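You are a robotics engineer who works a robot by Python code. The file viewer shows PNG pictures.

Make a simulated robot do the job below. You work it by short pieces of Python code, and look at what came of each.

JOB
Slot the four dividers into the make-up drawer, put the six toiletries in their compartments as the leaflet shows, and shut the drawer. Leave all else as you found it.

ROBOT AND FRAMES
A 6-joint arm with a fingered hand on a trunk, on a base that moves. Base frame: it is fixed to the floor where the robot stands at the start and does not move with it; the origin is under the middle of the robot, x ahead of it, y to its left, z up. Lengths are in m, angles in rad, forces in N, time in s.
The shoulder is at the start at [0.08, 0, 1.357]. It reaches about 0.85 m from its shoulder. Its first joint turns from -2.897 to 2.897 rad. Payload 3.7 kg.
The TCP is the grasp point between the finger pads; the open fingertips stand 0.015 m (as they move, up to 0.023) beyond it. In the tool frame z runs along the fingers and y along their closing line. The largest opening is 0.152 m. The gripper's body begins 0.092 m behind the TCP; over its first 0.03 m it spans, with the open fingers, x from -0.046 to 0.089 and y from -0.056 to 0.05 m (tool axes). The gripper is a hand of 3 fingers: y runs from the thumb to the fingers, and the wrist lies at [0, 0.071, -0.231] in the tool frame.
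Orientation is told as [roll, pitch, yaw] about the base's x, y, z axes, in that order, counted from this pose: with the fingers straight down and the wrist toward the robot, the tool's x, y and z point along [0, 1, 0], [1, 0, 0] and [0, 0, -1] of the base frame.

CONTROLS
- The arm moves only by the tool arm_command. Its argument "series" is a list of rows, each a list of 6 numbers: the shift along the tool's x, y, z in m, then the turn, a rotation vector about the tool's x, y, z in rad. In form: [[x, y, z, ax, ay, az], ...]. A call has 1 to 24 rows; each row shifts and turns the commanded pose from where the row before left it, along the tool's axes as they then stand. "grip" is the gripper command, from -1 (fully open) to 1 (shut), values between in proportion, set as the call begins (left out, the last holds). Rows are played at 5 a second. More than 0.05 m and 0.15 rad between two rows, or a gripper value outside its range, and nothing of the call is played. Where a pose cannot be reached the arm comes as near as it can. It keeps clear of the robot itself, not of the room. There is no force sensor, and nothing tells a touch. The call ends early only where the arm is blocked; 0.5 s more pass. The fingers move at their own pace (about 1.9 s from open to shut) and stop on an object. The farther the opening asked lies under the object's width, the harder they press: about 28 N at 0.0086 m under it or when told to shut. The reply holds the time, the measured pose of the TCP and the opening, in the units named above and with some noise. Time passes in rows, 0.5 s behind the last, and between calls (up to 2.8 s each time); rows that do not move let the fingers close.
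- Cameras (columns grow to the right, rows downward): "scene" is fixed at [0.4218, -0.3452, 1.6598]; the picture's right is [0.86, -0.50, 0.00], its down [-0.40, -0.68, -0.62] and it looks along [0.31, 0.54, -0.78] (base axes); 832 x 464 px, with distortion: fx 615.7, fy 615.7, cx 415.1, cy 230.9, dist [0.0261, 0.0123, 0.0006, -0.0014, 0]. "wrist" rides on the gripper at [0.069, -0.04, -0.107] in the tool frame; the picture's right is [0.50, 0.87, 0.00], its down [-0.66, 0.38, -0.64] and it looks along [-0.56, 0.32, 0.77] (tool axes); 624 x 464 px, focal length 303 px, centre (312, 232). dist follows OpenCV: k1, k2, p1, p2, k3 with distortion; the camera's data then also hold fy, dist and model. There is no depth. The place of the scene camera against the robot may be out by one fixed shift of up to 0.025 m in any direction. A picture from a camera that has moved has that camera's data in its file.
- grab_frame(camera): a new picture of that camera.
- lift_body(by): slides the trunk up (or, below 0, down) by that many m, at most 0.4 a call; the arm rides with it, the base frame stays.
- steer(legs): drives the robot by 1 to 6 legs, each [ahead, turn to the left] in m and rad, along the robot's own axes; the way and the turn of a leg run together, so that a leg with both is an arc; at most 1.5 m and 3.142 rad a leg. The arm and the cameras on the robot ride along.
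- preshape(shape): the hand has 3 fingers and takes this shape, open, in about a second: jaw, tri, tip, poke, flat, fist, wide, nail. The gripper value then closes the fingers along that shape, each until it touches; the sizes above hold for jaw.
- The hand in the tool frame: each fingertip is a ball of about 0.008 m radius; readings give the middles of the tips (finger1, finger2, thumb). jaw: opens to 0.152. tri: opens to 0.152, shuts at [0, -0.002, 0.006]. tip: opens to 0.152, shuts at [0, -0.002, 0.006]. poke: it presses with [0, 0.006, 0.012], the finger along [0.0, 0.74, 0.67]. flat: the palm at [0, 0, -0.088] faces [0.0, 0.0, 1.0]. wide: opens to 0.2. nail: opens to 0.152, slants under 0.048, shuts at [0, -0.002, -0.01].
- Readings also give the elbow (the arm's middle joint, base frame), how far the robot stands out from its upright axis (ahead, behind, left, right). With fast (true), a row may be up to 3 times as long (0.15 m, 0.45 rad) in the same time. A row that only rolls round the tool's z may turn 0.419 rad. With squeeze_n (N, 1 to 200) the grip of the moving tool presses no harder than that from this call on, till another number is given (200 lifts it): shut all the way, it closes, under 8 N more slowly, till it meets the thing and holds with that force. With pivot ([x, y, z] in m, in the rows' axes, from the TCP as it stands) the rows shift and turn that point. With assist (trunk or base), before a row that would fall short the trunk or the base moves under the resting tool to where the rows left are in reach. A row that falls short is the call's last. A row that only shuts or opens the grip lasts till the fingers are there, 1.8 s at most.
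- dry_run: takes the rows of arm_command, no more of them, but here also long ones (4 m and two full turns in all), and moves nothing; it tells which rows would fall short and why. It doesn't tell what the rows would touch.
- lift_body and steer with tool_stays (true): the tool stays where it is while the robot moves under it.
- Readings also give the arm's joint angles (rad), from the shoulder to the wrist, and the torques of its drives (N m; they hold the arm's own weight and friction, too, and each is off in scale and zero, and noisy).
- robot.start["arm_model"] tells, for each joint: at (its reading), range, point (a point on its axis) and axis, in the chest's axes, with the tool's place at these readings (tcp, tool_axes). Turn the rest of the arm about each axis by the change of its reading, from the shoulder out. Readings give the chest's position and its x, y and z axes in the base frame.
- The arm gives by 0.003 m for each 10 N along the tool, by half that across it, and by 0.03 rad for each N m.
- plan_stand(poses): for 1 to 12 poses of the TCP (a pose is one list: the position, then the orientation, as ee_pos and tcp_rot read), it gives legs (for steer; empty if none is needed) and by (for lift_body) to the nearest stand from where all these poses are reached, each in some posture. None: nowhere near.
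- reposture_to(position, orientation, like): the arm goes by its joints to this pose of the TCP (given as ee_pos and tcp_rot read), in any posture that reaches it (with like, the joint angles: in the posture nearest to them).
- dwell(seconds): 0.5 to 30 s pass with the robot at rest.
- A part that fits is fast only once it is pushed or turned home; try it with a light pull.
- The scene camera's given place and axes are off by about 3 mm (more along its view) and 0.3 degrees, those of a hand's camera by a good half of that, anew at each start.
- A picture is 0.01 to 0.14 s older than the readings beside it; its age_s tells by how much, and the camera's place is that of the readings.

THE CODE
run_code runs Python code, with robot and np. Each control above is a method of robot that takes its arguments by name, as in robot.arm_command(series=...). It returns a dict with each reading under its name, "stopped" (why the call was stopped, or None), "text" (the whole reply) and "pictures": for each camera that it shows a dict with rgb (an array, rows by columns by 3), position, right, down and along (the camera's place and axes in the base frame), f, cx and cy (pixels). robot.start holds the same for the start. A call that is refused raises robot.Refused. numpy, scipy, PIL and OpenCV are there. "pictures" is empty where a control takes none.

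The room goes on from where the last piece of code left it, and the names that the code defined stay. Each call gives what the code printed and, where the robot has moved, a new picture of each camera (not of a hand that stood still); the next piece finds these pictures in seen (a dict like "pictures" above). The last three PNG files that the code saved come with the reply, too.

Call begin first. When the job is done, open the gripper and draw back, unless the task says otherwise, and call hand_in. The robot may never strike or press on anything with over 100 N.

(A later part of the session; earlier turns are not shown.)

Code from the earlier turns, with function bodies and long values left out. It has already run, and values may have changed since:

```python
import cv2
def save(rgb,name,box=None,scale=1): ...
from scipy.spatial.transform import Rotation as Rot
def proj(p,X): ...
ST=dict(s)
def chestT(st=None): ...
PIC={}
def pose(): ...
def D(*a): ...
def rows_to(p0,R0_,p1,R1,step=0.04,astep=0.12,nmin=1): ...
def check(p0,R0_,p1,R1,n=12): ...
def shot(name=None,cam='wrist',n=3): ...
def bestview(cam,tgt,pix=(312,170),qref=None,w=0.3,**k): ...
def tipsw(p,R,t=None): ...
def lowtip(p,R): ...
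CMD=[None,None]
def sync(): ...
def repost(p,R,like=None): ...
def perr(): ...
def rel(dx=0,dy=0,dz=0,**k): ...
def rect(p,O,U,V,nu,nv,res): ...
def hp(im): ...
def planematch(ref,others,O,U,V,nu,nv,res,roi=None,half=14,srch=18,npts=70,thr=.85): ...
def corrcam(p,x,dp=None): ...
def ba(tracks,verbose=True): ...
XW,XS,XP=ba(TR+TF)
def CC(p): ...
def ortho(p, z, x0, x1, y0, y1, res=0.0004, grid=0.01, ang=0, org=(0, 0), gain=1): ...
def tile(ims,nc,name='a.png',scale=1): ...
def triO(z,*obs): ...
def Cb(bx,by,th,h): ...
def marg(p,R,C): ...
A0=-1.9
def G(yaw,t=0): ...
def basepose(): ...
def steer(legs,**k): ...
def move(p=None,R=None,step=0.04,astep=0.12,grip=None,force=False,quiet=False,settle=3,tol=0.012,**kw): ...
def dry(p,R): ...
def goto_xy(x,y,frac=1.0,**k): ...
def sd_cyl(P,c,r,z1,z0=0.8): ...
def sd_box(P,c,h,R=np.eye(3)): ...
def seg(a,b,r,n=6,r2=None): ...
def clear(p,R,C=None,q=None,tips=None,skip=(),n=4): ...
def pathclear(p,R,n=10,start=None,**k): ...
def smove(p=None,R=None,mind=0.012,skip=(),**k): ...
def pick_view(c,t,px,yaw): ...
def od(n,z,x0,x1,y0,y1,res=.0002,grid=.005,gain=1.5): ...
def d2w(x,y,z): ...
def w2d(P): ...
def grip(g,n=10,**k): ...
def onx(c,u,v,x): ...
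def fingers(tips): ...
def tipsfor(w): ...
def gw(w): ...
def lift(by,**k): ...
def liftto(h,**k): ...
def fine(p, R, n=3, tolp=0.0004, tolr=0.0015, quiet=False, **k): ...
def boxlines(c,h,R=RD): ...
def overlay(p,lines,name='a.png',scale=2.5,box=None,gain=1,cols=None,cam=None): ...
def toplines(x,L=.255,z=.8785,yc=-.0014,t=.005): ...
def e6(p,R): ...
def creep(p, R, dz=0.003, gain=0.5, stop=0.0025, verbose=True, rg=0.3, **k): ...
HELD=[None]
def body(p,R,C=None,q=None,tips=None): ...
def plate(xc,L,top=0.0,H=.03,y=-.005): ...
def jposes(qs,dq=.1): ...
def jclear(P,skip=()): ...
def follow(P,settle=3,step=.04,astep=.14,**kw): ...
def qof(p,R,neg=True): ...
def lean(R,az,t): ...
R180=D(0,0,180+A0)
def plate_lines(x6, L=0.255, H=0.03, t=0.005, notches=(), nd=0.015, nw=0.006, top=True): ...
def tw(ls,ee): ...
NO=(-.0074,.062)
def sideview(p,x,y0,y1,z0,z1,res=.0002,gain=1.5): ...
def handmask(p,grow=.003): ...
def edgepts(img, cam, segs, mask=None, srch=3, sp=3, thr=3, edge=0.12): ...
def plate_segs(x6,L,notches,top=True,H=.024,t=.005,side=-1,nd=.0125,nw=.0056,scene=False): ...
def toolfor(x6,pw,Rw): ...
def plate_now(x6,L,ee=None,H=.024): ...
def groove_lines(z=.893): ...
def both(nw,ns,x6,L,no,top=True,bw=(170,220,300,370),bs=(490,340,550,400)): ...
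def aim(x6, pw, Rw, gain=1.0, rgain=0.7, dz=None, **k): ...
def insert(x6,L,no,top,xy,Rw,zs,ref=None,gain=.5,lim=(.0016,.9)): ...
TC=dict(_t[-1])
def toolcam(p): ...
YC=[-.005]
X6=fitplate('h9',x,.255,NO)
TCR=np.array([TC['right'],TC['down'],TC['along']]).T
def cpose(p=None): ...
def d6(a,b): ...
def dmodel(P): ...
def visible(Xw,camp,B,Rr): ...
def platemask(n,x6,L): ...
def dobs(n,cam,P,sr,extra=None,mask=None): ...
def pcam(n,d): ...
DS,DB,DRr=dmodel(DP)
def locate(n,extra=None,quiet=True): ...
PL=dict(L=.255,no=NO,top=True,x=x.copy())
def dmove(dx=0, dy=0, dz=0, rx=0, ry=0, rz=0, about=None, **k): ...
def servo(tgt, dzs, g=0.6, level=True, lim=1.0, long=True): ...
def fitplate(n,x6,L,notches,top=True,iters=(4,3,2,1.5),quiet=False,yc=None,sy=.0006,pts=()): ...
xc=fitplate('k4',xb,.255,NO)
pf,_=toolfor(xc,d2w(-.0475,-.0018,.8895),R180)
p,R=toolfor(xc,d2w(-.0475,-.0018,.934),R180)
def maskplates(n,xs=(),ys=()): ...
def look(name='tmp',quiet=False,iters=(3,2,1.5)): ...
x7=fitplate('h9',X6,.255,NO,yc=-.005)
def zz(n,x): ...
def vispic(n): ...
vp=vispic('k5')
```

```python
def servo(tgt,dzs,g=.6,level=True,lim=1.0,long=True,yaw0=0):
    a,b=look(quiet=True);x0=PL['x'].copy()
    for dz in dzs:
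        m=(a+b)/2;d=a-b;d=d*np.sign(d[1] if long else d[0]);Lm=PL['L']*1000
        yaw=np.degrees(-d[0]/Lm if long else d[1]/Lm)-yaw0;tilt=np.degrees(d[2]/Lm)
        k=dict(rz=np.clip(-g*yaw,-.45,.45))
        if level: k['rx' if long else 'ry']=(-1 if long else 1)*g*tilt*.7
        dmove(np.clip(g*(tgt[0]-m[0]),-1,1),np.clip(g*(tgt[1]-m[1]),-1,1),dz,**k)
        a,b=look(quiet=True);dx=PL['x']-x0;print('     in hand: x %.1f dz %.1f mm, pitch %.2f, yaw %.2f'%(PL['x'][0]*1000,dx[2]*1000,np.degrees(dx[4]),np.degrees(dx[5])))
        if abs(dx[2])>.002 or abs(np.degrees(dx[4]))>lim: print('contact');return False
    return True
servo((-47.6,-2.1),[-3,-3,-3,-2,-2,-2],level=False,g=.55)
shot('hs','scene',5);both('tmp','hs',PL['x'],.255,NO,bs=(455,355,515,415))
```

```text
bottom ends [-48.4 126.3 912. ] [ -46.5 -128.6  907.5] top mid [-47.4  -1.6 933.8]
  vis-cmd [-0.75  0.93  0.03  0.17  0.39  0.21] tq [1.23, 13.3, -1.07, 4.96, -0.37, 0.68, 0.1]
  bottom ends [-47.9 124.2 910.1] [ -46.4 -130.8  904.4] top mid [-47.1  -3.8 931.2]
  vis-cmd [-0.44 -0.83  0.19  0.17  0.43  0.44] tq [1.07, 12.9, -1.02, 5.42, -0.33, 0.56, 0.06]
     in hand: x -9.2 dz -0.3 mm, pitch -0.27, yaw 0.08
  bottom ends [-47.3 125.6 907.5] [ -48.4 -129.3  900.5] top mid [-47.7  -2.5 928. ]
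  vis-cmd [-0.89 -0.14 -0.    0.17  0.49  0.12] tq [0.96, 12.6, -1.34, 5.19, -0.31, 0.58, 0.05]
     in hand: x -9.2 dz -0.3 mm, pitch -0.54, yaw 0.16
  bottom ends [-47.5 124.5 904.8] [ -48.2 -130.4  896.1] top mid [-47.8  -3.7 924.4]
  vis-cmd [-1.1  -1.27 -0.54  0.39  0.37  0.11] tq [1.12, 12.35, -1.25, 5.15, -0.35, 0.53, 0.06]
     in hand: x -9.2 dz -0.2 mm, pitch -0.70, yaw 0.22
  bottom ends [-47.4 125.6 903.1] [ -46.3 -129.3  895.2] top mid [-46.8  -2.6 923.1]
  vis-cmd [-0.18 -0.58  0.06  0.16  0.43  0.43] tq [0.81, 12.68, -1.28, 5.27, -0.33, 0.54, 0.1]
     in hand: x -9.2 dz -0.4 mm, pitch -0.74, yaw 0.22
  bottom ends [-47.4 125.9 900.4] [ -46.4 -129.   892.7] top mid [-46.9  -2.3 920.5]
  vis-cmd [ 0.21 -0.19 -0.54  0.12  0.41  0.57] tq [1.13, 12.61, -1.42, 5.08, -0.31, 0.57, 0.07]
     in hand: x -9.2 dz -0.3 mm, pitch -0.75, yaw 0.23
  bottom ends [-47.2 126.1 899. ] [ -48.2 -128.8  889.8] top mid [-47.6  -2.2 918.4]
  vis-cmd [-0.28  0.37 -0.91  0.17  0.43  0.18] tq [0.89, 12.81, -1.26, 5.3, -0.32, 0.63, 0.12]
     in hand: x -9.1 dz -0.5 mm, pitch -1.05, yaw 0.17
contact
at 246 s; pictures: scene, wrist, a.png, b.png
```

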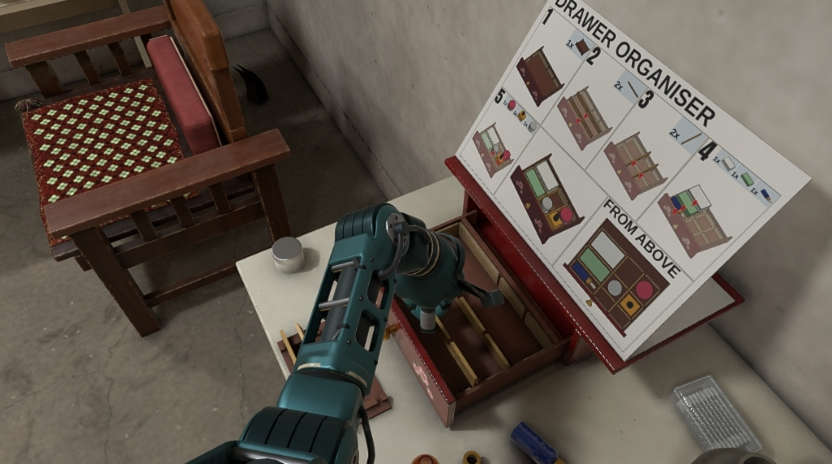

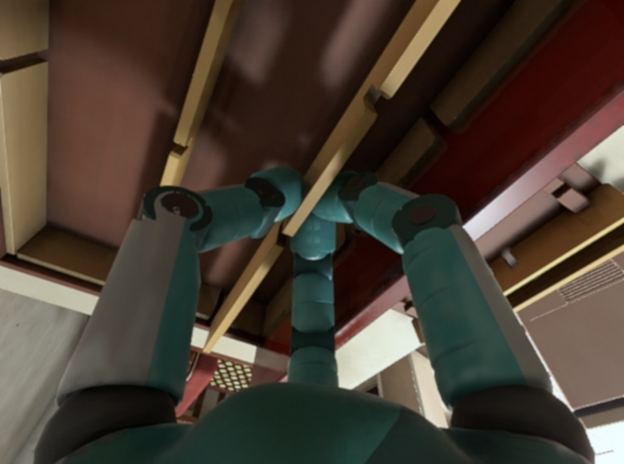

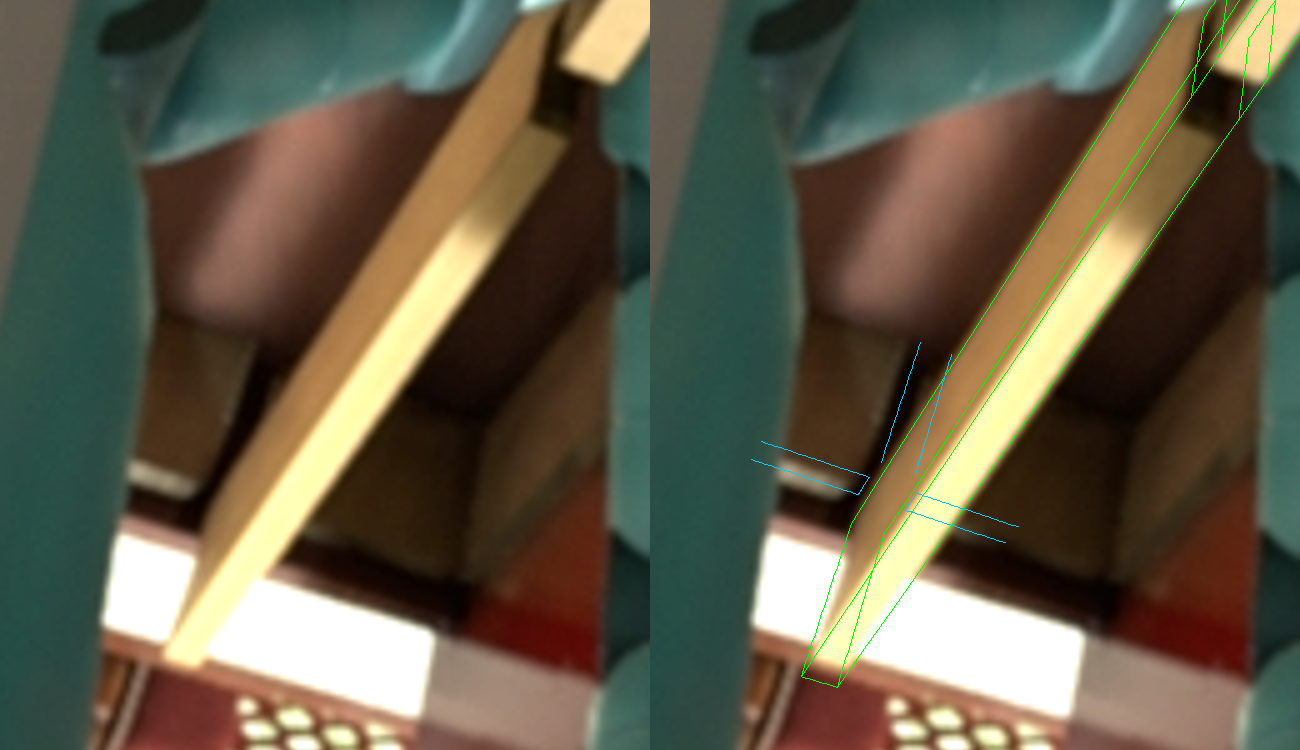

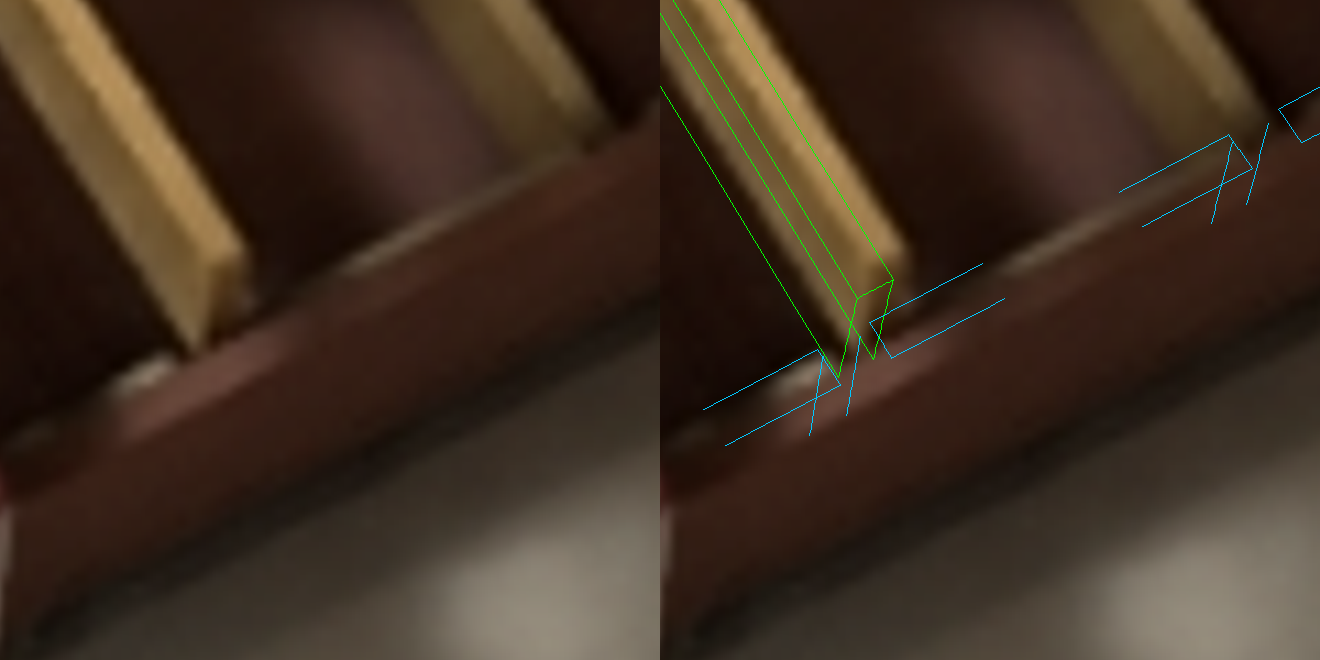

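```python
PL['x']=xc.copy();PL['x'][5]=np.radians(.3)
def down(n,dz=-2,tq=None,box=(185,300,245,370),sbox=(455,355,515,415),drop=4.0,**k):
    ims=[];sims=[];t0=ST['joint torques'][1] if tq is None else tq
    for i in range(n):
        dmove(dz=dz,**k);w=shot('tmp',n=1);sc=shot('tmps','scene',1);ee=cpose(w)
        print('cmd z %.1f'%(CMD[0][2]*1000),d6(ee,CMD),d6(pose(),CMD)[:3],ST['joint torques'])
        ims.append(overlay(w,[],None,4,box,1.3));sims.append(overlay(sc,[],None,4*(box[2]-box[0])/(sbox[2]-sbox[0]),sbox,1.5))
        if t0-ST['joint torques'][1]>drop: print('resistance');break
    save(np.vstack([np.hstack(ims),np.hstack(sims)]),'a.png')
down(6,-2,12.7)
```

```text
cmd z 913.5 [ 0.06 -0.1  -1.76  0.18  0.28  0.16] [-0.53  2.9  -0.88] [0.38, 13.72, -1.08, 5.66, -0.14, 1.08, 0.3]
cmd z 911.5 [-0.51  0.8   0.36  0.21  0.27  0.07] [-2.13  1.8  -0.98] [0.52, 13.94, -1.32, 5.68, -0.2, 1.32, 0.31]
cmd z 909.5 [ 0.73  0.53 -0.89  0.34  0.22  0.1 ] [-1.63  0.4  -0.98] [0.75, 12.97, -0.98, 5.12, -0.31, 0.72, 0.1]
cmd z 907.5 [ 1.85  0.88 -0.57  0.21  0.21  0.11] [-0.83  1.4  -0.78] [1.1, 12.77, -1.21, 5.21, -0.38, 0.53, 0.03]
cmd z 905.5 [ 0.89 -1.04  0.04  0.22  0.2   0.17] [ 0.07  1.4  -0.58] [1.05, 12.79, -1.24, 5.08, -0.36, 0.54, 0.03]
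cmd z 903.5 [-0.13  0.25  1.27  0.21  0.27  0.16] [-0.13  2.    0.52] [0.93, 13.05, -1.25, 5.08, -0.33, 0.55, 0.08]
at 254 s; pictures: scene, wrist, a.png
```

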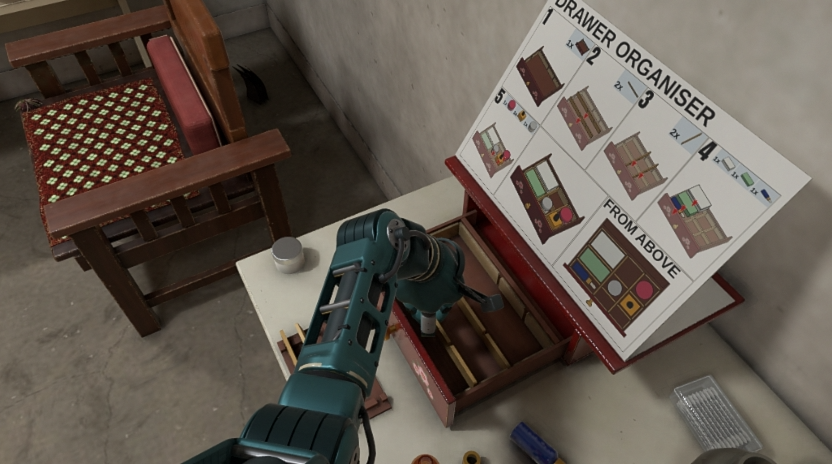

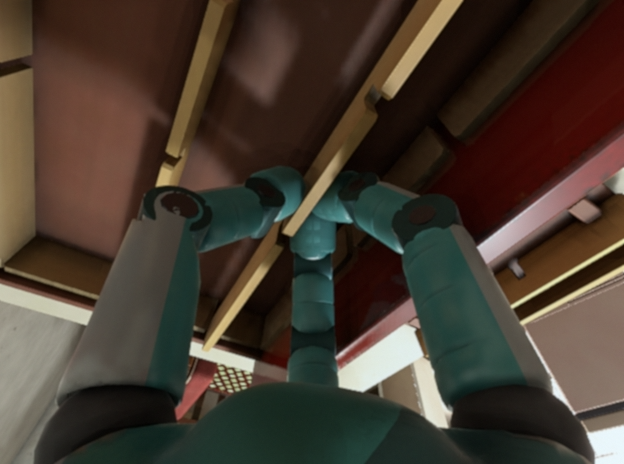

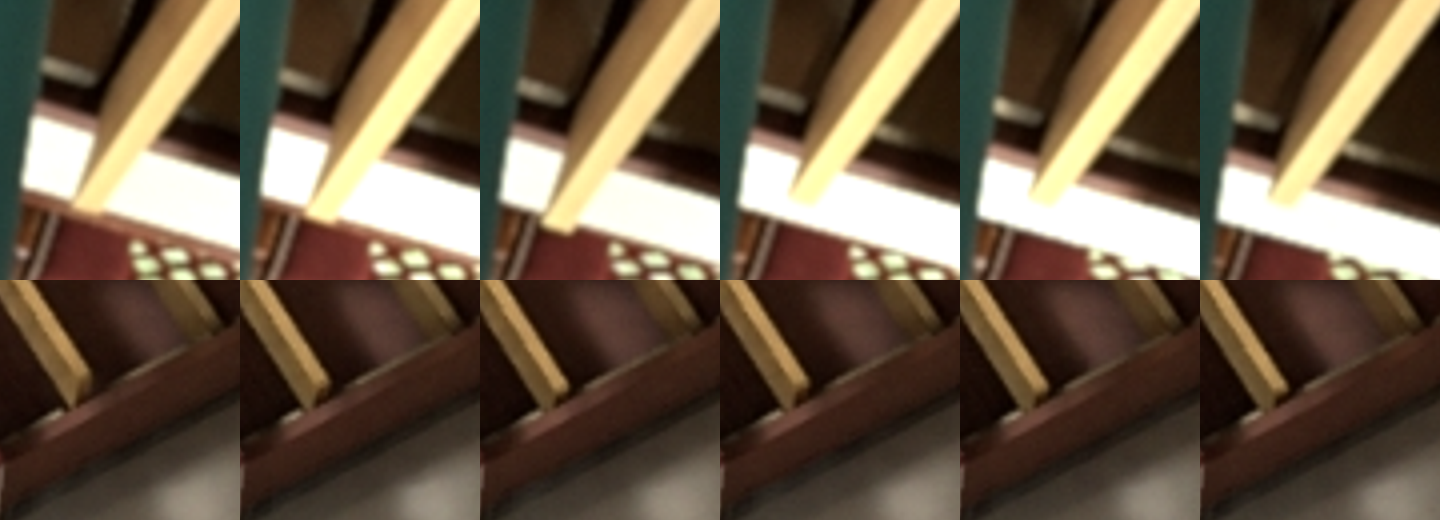

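```python
down(4,-3.5,12.8)
down(6,-2,12.8,drop=4.5)
```

```text
cmd z 900.0 [-0.25 -0.56  0.57  0.3   0.24  0.15] [0.47 1.1  0.32] [0.87, 13.31, -1.03, 5.14, -0.32, 0.74, 0.13]
cmd z 896.5 [ 0.65 -0.21  1.1   0.28  0.35 -0.02] [-0.93  2.4   1.82] [0.19, 13.23, -1.06, 5.23, -0.1, 0.81, 0.21]
cmd z 893.0 [-0.87  0.72  1.5   0.3   0.29  0.17] [-0.43  1.3  -0.28] [0.62, 12.86, -1.1, 5.11, -0.26, 0.81, 0.16]
cmd z 889.5 [-0.37  0.31  0.56  0.18  0.3   0.15] [-0.63  2.4   0.22] [0.47, 14.49, -1.41, 5.39, -0.1, 1.15, 0.3]
cmd z 887.5 [-1.42  0.74 -0.51  0.21  0.3   0.19] [-0.53  1.6  -0.08] [1.04, 13.27, -1.29, 5.14, -0.32, 0.6, 0.1]
cmd z 885.5 [ 0.87 -0.26  1.63  0.17  0.27  0.08] [0.97 1.9  0.12] [1.0, 12.65, -1.1, 4.78, -0.33, 0.47, 0.06]
cmd z 883.5 [-0.22 -0.34  0.98  0.24  0.06  0.06] [0.87 2.1  1.72] [0.91, 11.5, -1.22, 3.79, -0.05, 0.48, 0.13]
cmd z 881.5 [-0.1  -0.13  2.64  0.24  0.    0.06] [-0.43  1.8   2.82] [0.7, 11.05, -1.22, 3.27, 0.02, 1.06, 0.34]
cmd z 879.5 [ 0.07 -0.1   4.44  0.26 -0.04  0.07] [-0.33  1.8   4.62] [0.76, 10.25, -1.32, 2.86, 0.12, 1.25, 0.41]
cmd z 877.5 [0.13 0.1  7.45 0.39 0.04 0.14] [-0.33  1.8   6.52] [0.91, 9.25, -1.16, 2.01, 0.17, 0.91, 0.33]
at 267 s; pictures: scene, wrist, a.png
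```

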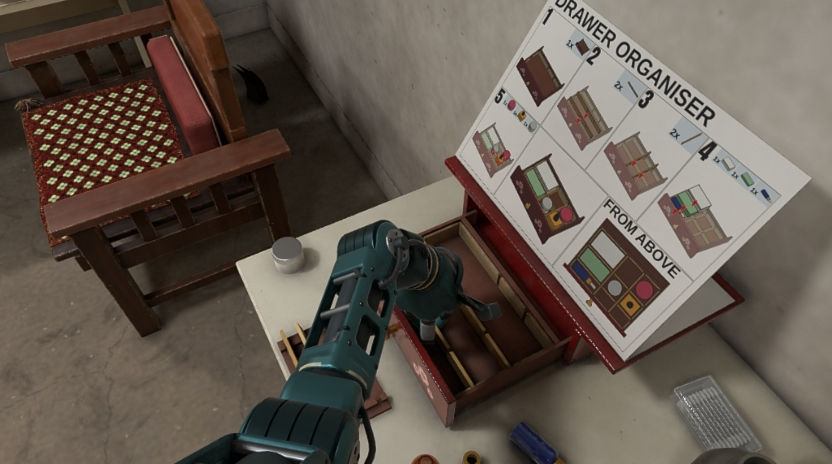

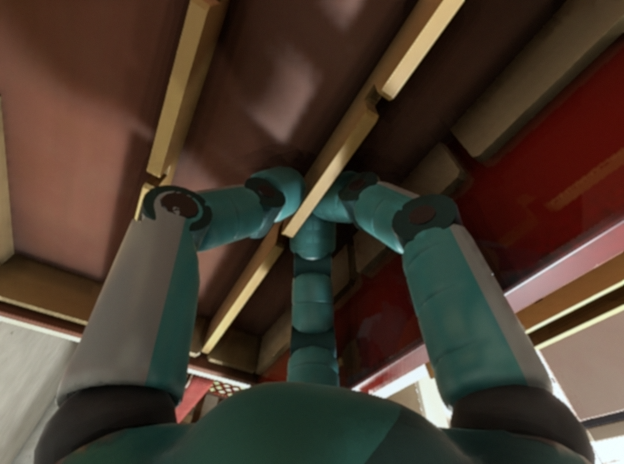

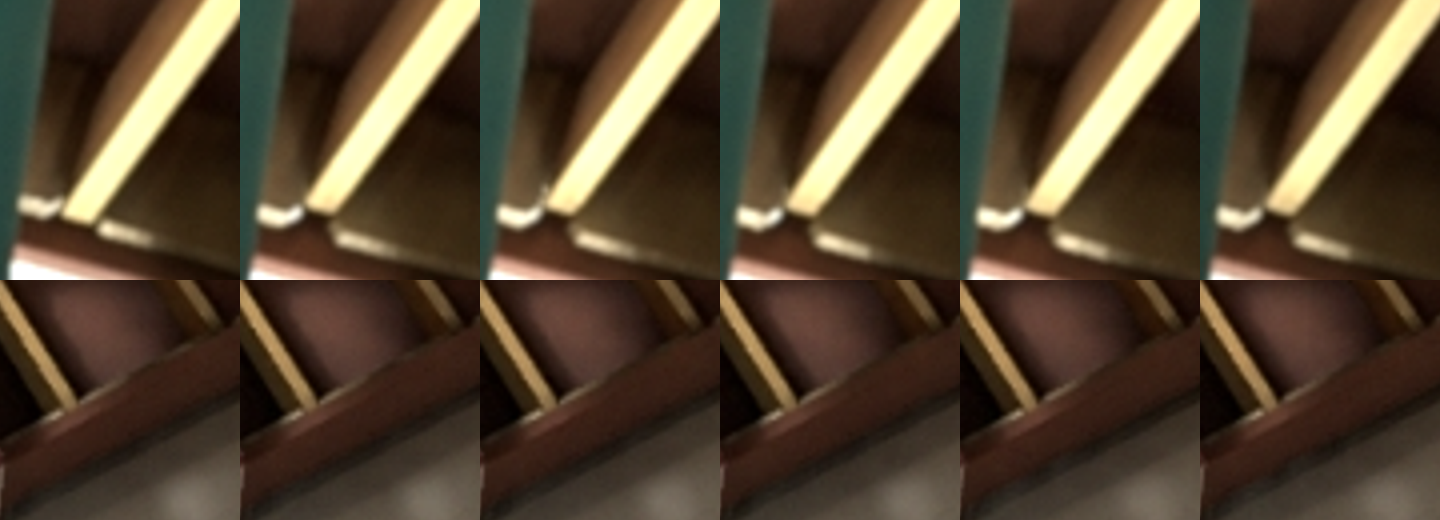

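```python
dmove(dz=6)
grip(gw(.018),6)
dmove(dx=.7,dz=16,step=.004);dmove(dx=6,dz=60,step=.012)
HELD[0]=None;PL['xs']=[.0117,-.048]
grip(gw(.021),4)
smove(d2w(-.06,-.0,.99),R180,quiet=True)
smove(d2w(-.221,-.002,.99),R180,quiet=True)
smove(d2w(-.2205,-.002,.902),R180,step=.02,settle=5,mind=.005)
shot('m0');PIC['m0']['ee']=cpose(PIC['m0']);shot('is','scene',5)
print(d6(PIC['m0']['ee'],CMD))
save(od('m0',.878,-.26,-.19,-.1,.1,gain=1.2),'a.png')
overlay('is',toplines(.0117,z=.8895)+toplines(-.048,z=.8895),'b.png',6,(370,220,580,400),1.3)
```

```text
w 0.0185 [[0.0149, 0.0088, 0.0054], [-0.0149, 0.0081, 0.005], [0.0002, -0.0169, 0.0061]]
w 0.0222 [[0.0171, 0.009, 0.0064], [-0.0167, 0.0102, 0.0061], [0.0007, -0.0183, 0.0065]]
clear [(0.009, 'fing', 'rack'), (0.043, 'fing', 'knob')]
err mm [-1.2 -1.4 -0.1] deg [0.3  0.33 0.2 ] t 280.7 ee [0.5024, 0.0429, 0.9019] rpy deg [ -0.29  -0.34 178.3 ] w 0.0222 q [-0.599, 0.18, 0.0, 1.482, -0.66, -1.447, -1.862] chest [0.2501, -0.3433, 1.4738] base [0.247, -0.3428, 0.642]
[-1.14 -1.12  0.47  0.23  0.25  0.24]
at 281 s; pictures: scene, wrist, a.png, b.png
```

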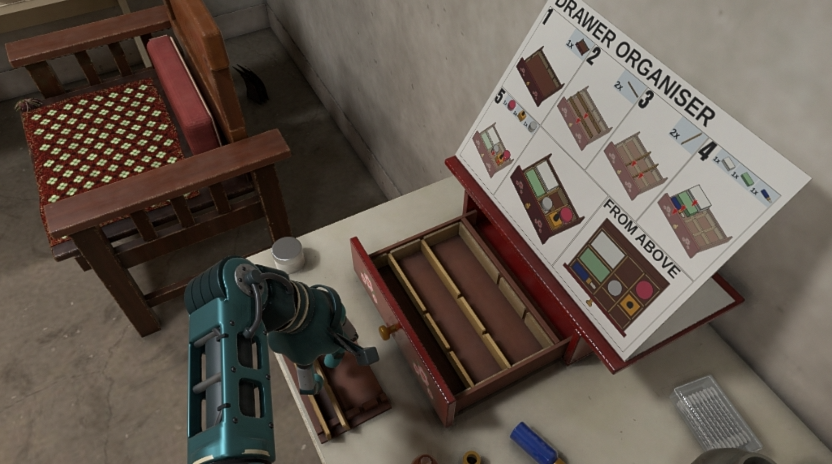

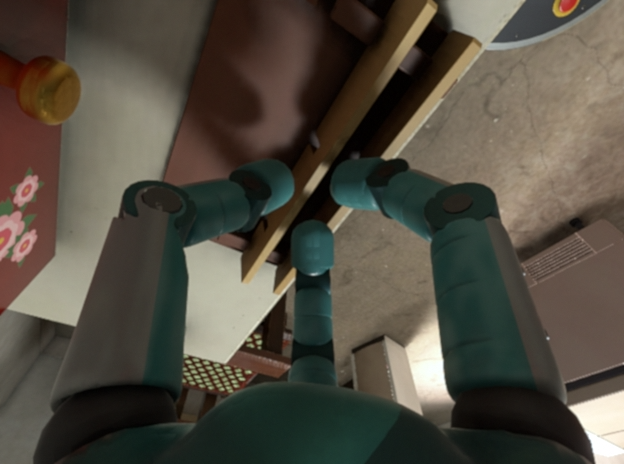

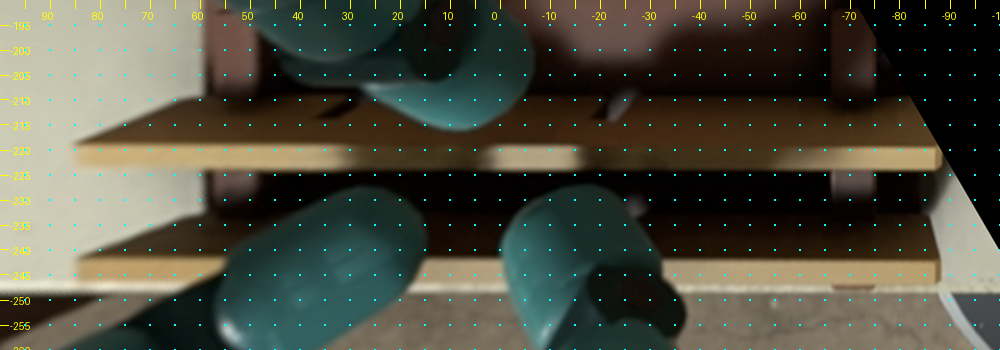

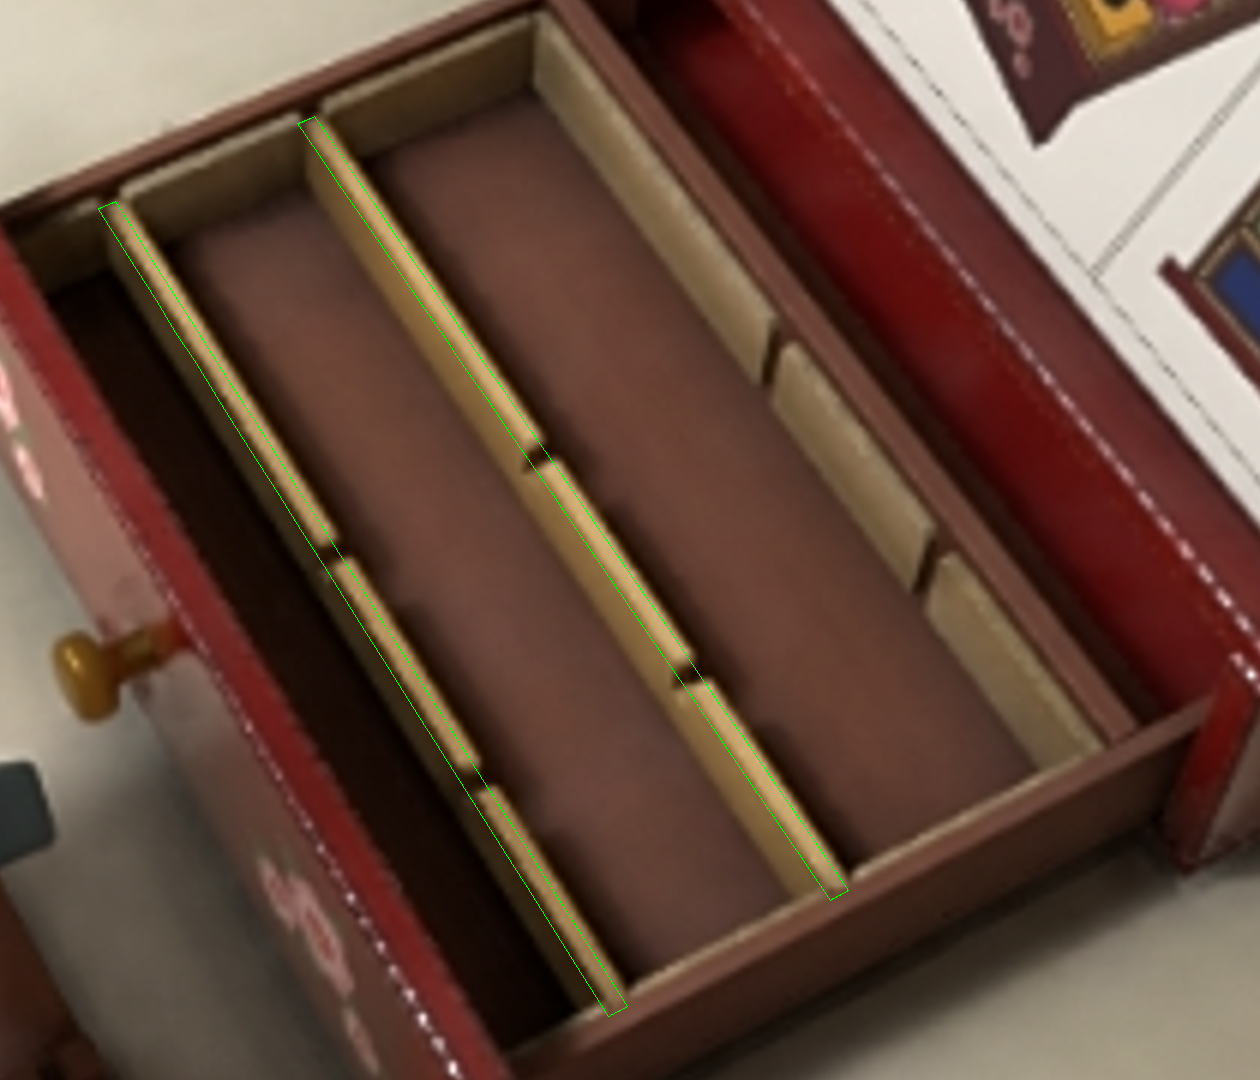

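```python
dmove(dx=-.5,dy=1,dz=-12,rz=-.15,step=.003);print(w2d(cpose()[0]),w2d(pose()[0]))
dmove(dz=-7);a=shot('m1')['rgb'];print(w2d(cpose()[0]),w2d(pose()[0]),ST['joint torques'],ST['fingertips'])
dmove(dx=2,dz=-2);dmove(dz=-5);b=shot('m2')['rgb'];print(w2d(cpose()[0]),w2d(pose()[0]),ST['joint torques'],ST['fingertips'])
tile([a[:370,170:560],b[:370,170:560]],2,scale=1.9)
```

```text
[-0.2216 -0.0022  0.8911] [-0.2223 -0.0007  0.8905]
[-0.2213  0.0006  0.8836] [-0.2218  0.0009  0.8834] [1.08, 10.06, -1.14, 4.93, -0.38, 0.24, 0.05] [[0.0171, 0.009, 0.0064], [-0.0167, 0.0102, 0.0061], [0.0007, -0.0183, 0.0065]]
[-0.2195 -0.0016  0.8764] [-0.2206 -0.0007  0.877 ] [1.03, 9.85, -1.15, 4.94, -0.4, 0.23, 0.05] [[0.0171, 0.009, 0.0064], [-0.0167, 0.0102, 0.0061], [0.0007, -0.0183, 0.0065]]
at 287 s; pictures: scene, wrist, a.png
```

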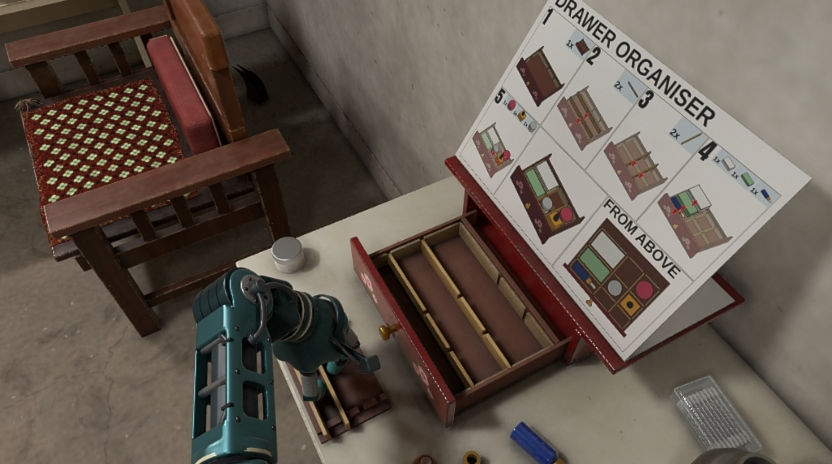

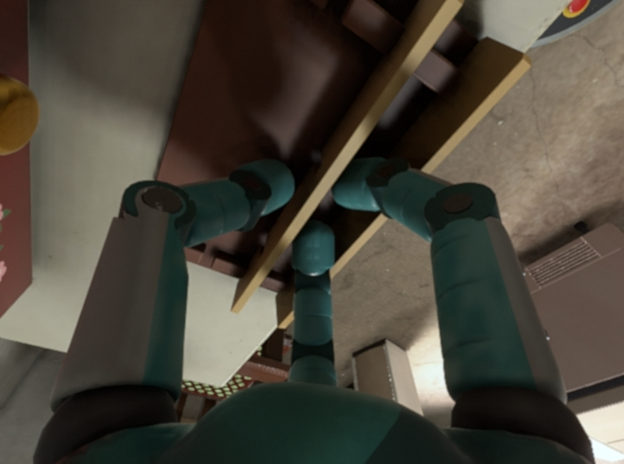

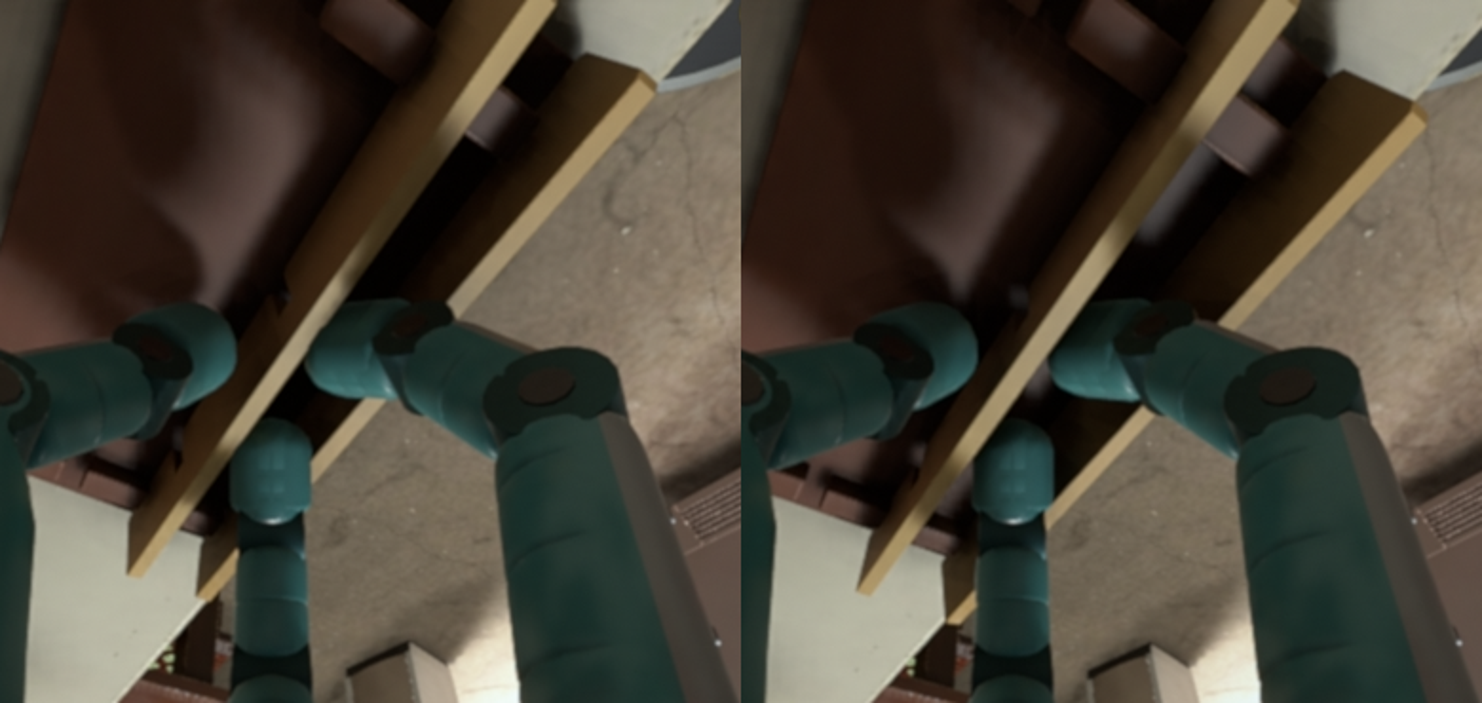

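```python
dmove(dx=-1.6,grip=1,squeeze_n=20);grip(1,4)
tp=np.array(ST['fingertips']);YC[0]=(tp[2,1]+tp[:2,1].mean())/2
LS=.1725;NS=(-.0447,.0147)
shot('m3');dmove(dz=9);dmove(dz=35,step=.006);shot('m4');print(ST['fingertips'],ST['gripper_width'])
x=np.array([0.0005,-.005,-.002,0,0,0.])
tile([overlay(n,plate_lines(x,L=LS,H=.024,notches=NS,nd=.0125,nw=.0056,top=False),None,3,(220,0,490,330),1.5,cam=TC) for n in['m3','m4']],2)
```

```text
w 0.0054 [[0.0056, 0.0036, 0.0051], [-0.0057, 0.0028, 0.0035], [0.0, -0.0121, 0.0063]]
[[0.0056, 0.0036, 0.0051], [-0.0057, 0.0028, 0.0035], [0.0, -0.0121, 0.0063]] 0.0058
at 294 s; pictures: scene, wrist, a.png
```

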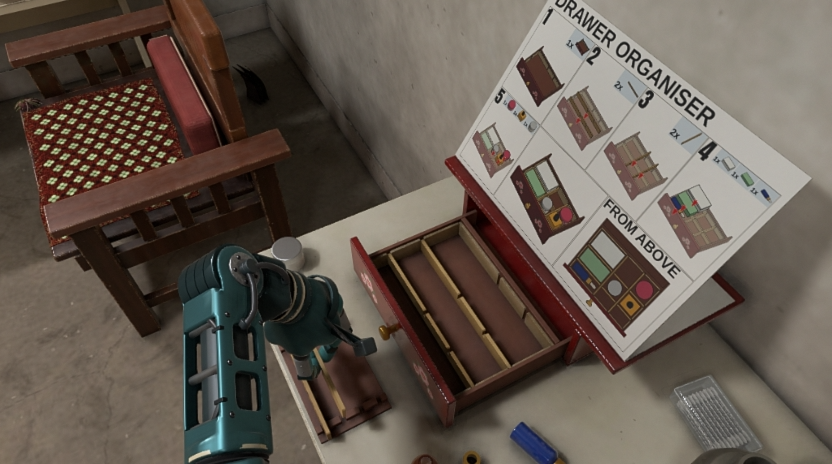

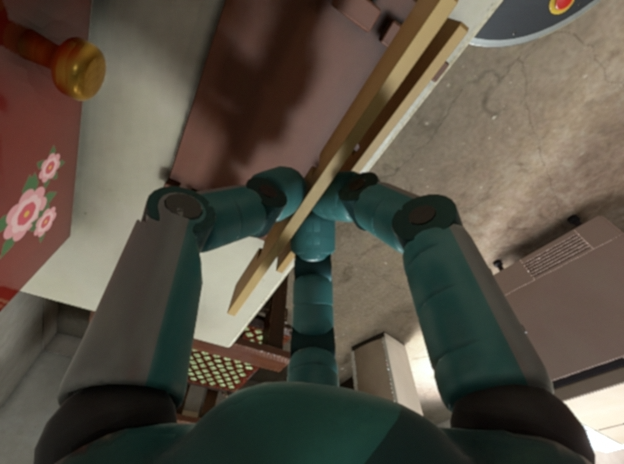

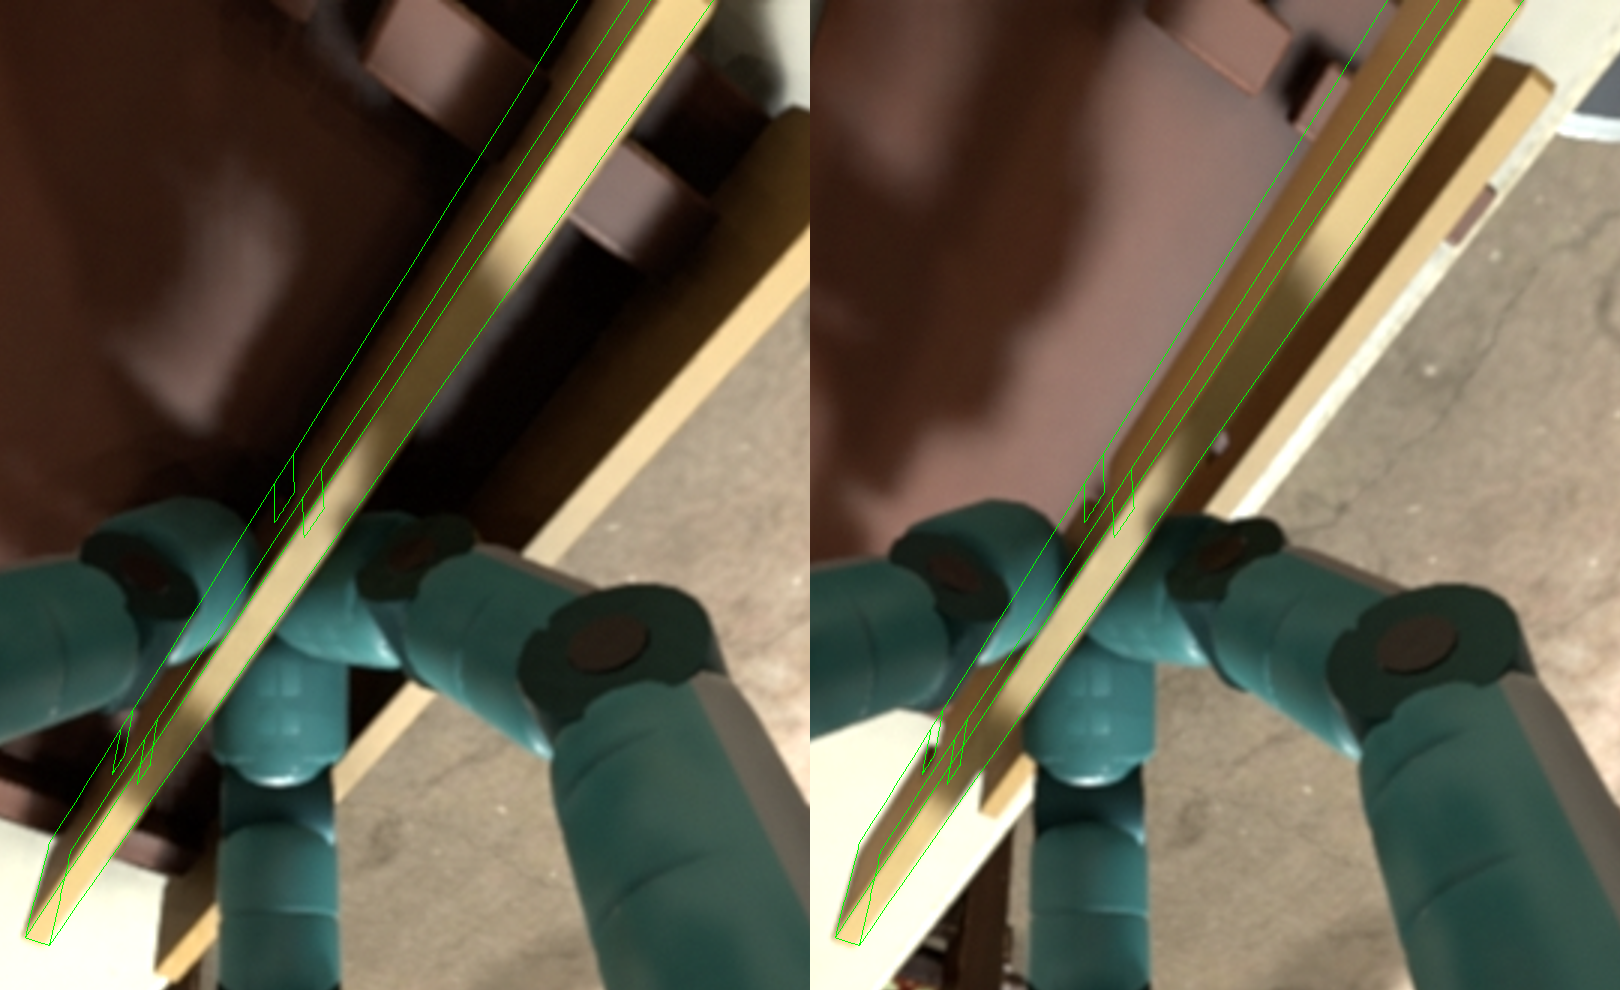

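```python
HELD[0]=plate(.0005,LS,top=-.002,H=.022)
R270=D(0,0,-90+A0)
def turn_short():
    W=[(CMD[0]+[0,0,.06],R180),((.56,.08,1.04),lean(D(0,0,165),55,18)),((.58,.11,1.08),lean(D(0,0,112),55,45)),((.57,.13,1.08),lean(D(0,0,58),58,62)),((.57,.11,1.07),lean(D(0,0,15),55,52)),((.62,.08,1.05),lean(D(0,0,-35),45,35)),((.68,.05,1.04),lean(R270,40,10))]
    qs=[qof(*w) for w in W];P=jposes(qs,.09);c=jclear(P);print(len(P),c);return W,P,c
W,P,c=turn_short()
assert c[0][0]>.02
move(*W[0],step=.015);follow(P)
liftto(1.435)
for y in(.0063,-.0635): 
    p=d2w(-.0035,y-.005,.8865);print(marg(p,R270,chestT()),clear(p,R270,skip=['drawer']))
```

```text
margin 0.33 [-0.6003  0.2142  0.      1.7294 -0.6657 -1.674  -2.0338]
margin 0.37 [-0.5455  0.252   0.      1.8391 -0.7609 -1.6387 -1.8222]
margin 0.13 [-0.5317  0.2561  0.      1.9095 -0.6642 -1.8727 -0.8519]
margin 0.26 [-0.401   0.15    0.      1.9792 -0.0102 -1.7454  0.0235]
margin 0.2 [-0.2548  0.1687  0.      1.9702  0.4607 -1.8058  0.6166]
margin 0.38 [-0.0913  0.2362  0.      1.8382  0.711  -1.6309  1.331 ]
margin 0.61 [-0.0049  0.4039  0.      1.6278  0.5418 -1.3986  2.2831]
50 [(0.05, 'held', 'front'), (0.071, 'held', 'knob'), (0.075, 'upper', 'flask'), (0.08, 'fore', 'flask')]
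err mm [-2.6  1.4 -2.2] deg [0.3  0.33 0.26] t 296.2 ee [0.5009, 0.0467, 0.9778] rpy deg [ -0.29  -0.34 178.36] w 0.0059 q [-0.604, 0.211, 0.0, 1.731, -0.658, -1.672, -2.03] chest [0.2501, -0.3433, 1.4738] base [0.247, -0.3428, 0.642]
err mm [-1.4  0.9 -1.2] deg [0.44 0.07 0.15] t 308.3 ee [0.6786, 0.0509, 1.0389] rpy deg [  7.39   7.1  -91.33] w 0.0058 q [-0.002, 0.396, 0.0, 1.641, 0.55, -1.4, 2.281] chest [0.2504, -0.3433, 1.4738] base [0.247, -0.3428, 0.642]
t 310.0 ee [0.6784, 0.05, 1.0004] rpy deg [  7.39   7.1  -91.33] w 0.0059 q [-0.003, 0.396, 0.0, 1.637, 0.55, -1.398, 2.279] chest [0.251, -0.3436, 1.4367] base [0.247, -0.3428, 0.642]
0.2816471498680484 [(-0.002, 'held', 'front'), (0.009, 'held', 'knob'), (0.01, 'held', 'case'), (0.023, 'held', 'table')]
0.5839104016676144 [(-0.002, 'held', 'front'), (0.01, 'held', 'case'), (0.023, 'held', 'table'), (0.029, 'cam', 'case')]
at 310 s; pictures: scene, wrist
```

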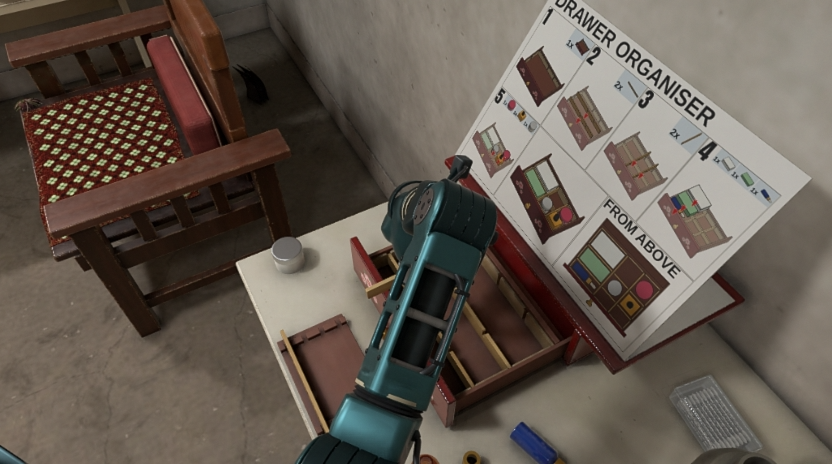

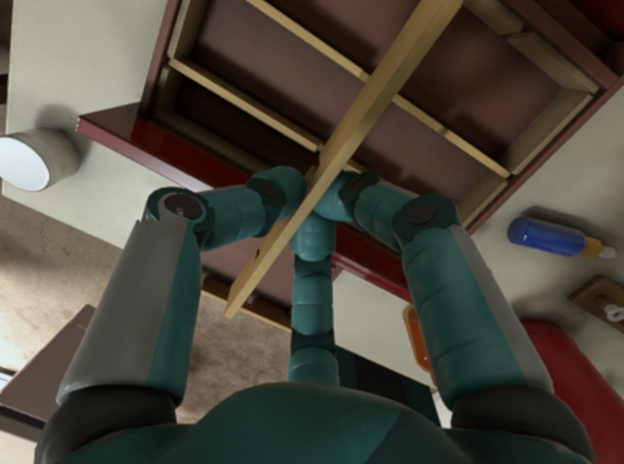

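```python
x=np.array([0.0005,-.005,-.002,-.03,0,0.])
p,R=toolfor(x,d2w(0.0,.0063,.985),R270);smove(p,R,step=.02,mind=.008)
shot('n0');shot('hs','scene',4)
x=fitplate('n0',x,LS,NS,False,iters=(5,4,3,2))
def zs(n,x):
    ls=plate_lines(x,L=LS,H=.024,notches=NS,nd=.0125,nw=.0056,top=False)
    return [overlay(n,l,None,9,b,1.4,cam=TC) for l in([],ls) for b in[(415,0,470,55),(295,135,350,190),(215,270,270,325)]]
tile(zs('n0',x),3)
```

```text
clear [(0.009, 'held', 'case'), (0.018, 'held', 'leaflet')]
err mm [-0.8 -0.4  1. ] deg [-0.17  0.06  0.11] t 311.7 ee [0.7227, 0.04, 0.9839] rpy deg [ -0.06   1.55 -91.79] w 0.0057 q [0.072, 0.59, 0.0, 1.271, 0.588, -1.428, 2.213] chest [0.2514, -0.3435, 1.4367] base [0.247, -0.3428, 0.642]
plate mm [ 1.69 -5.54 -5.01] deg [-1.4  -1.57  1.52] t 4.84 n 286
at 312 s; pictures: scene, wrist, a.png
```

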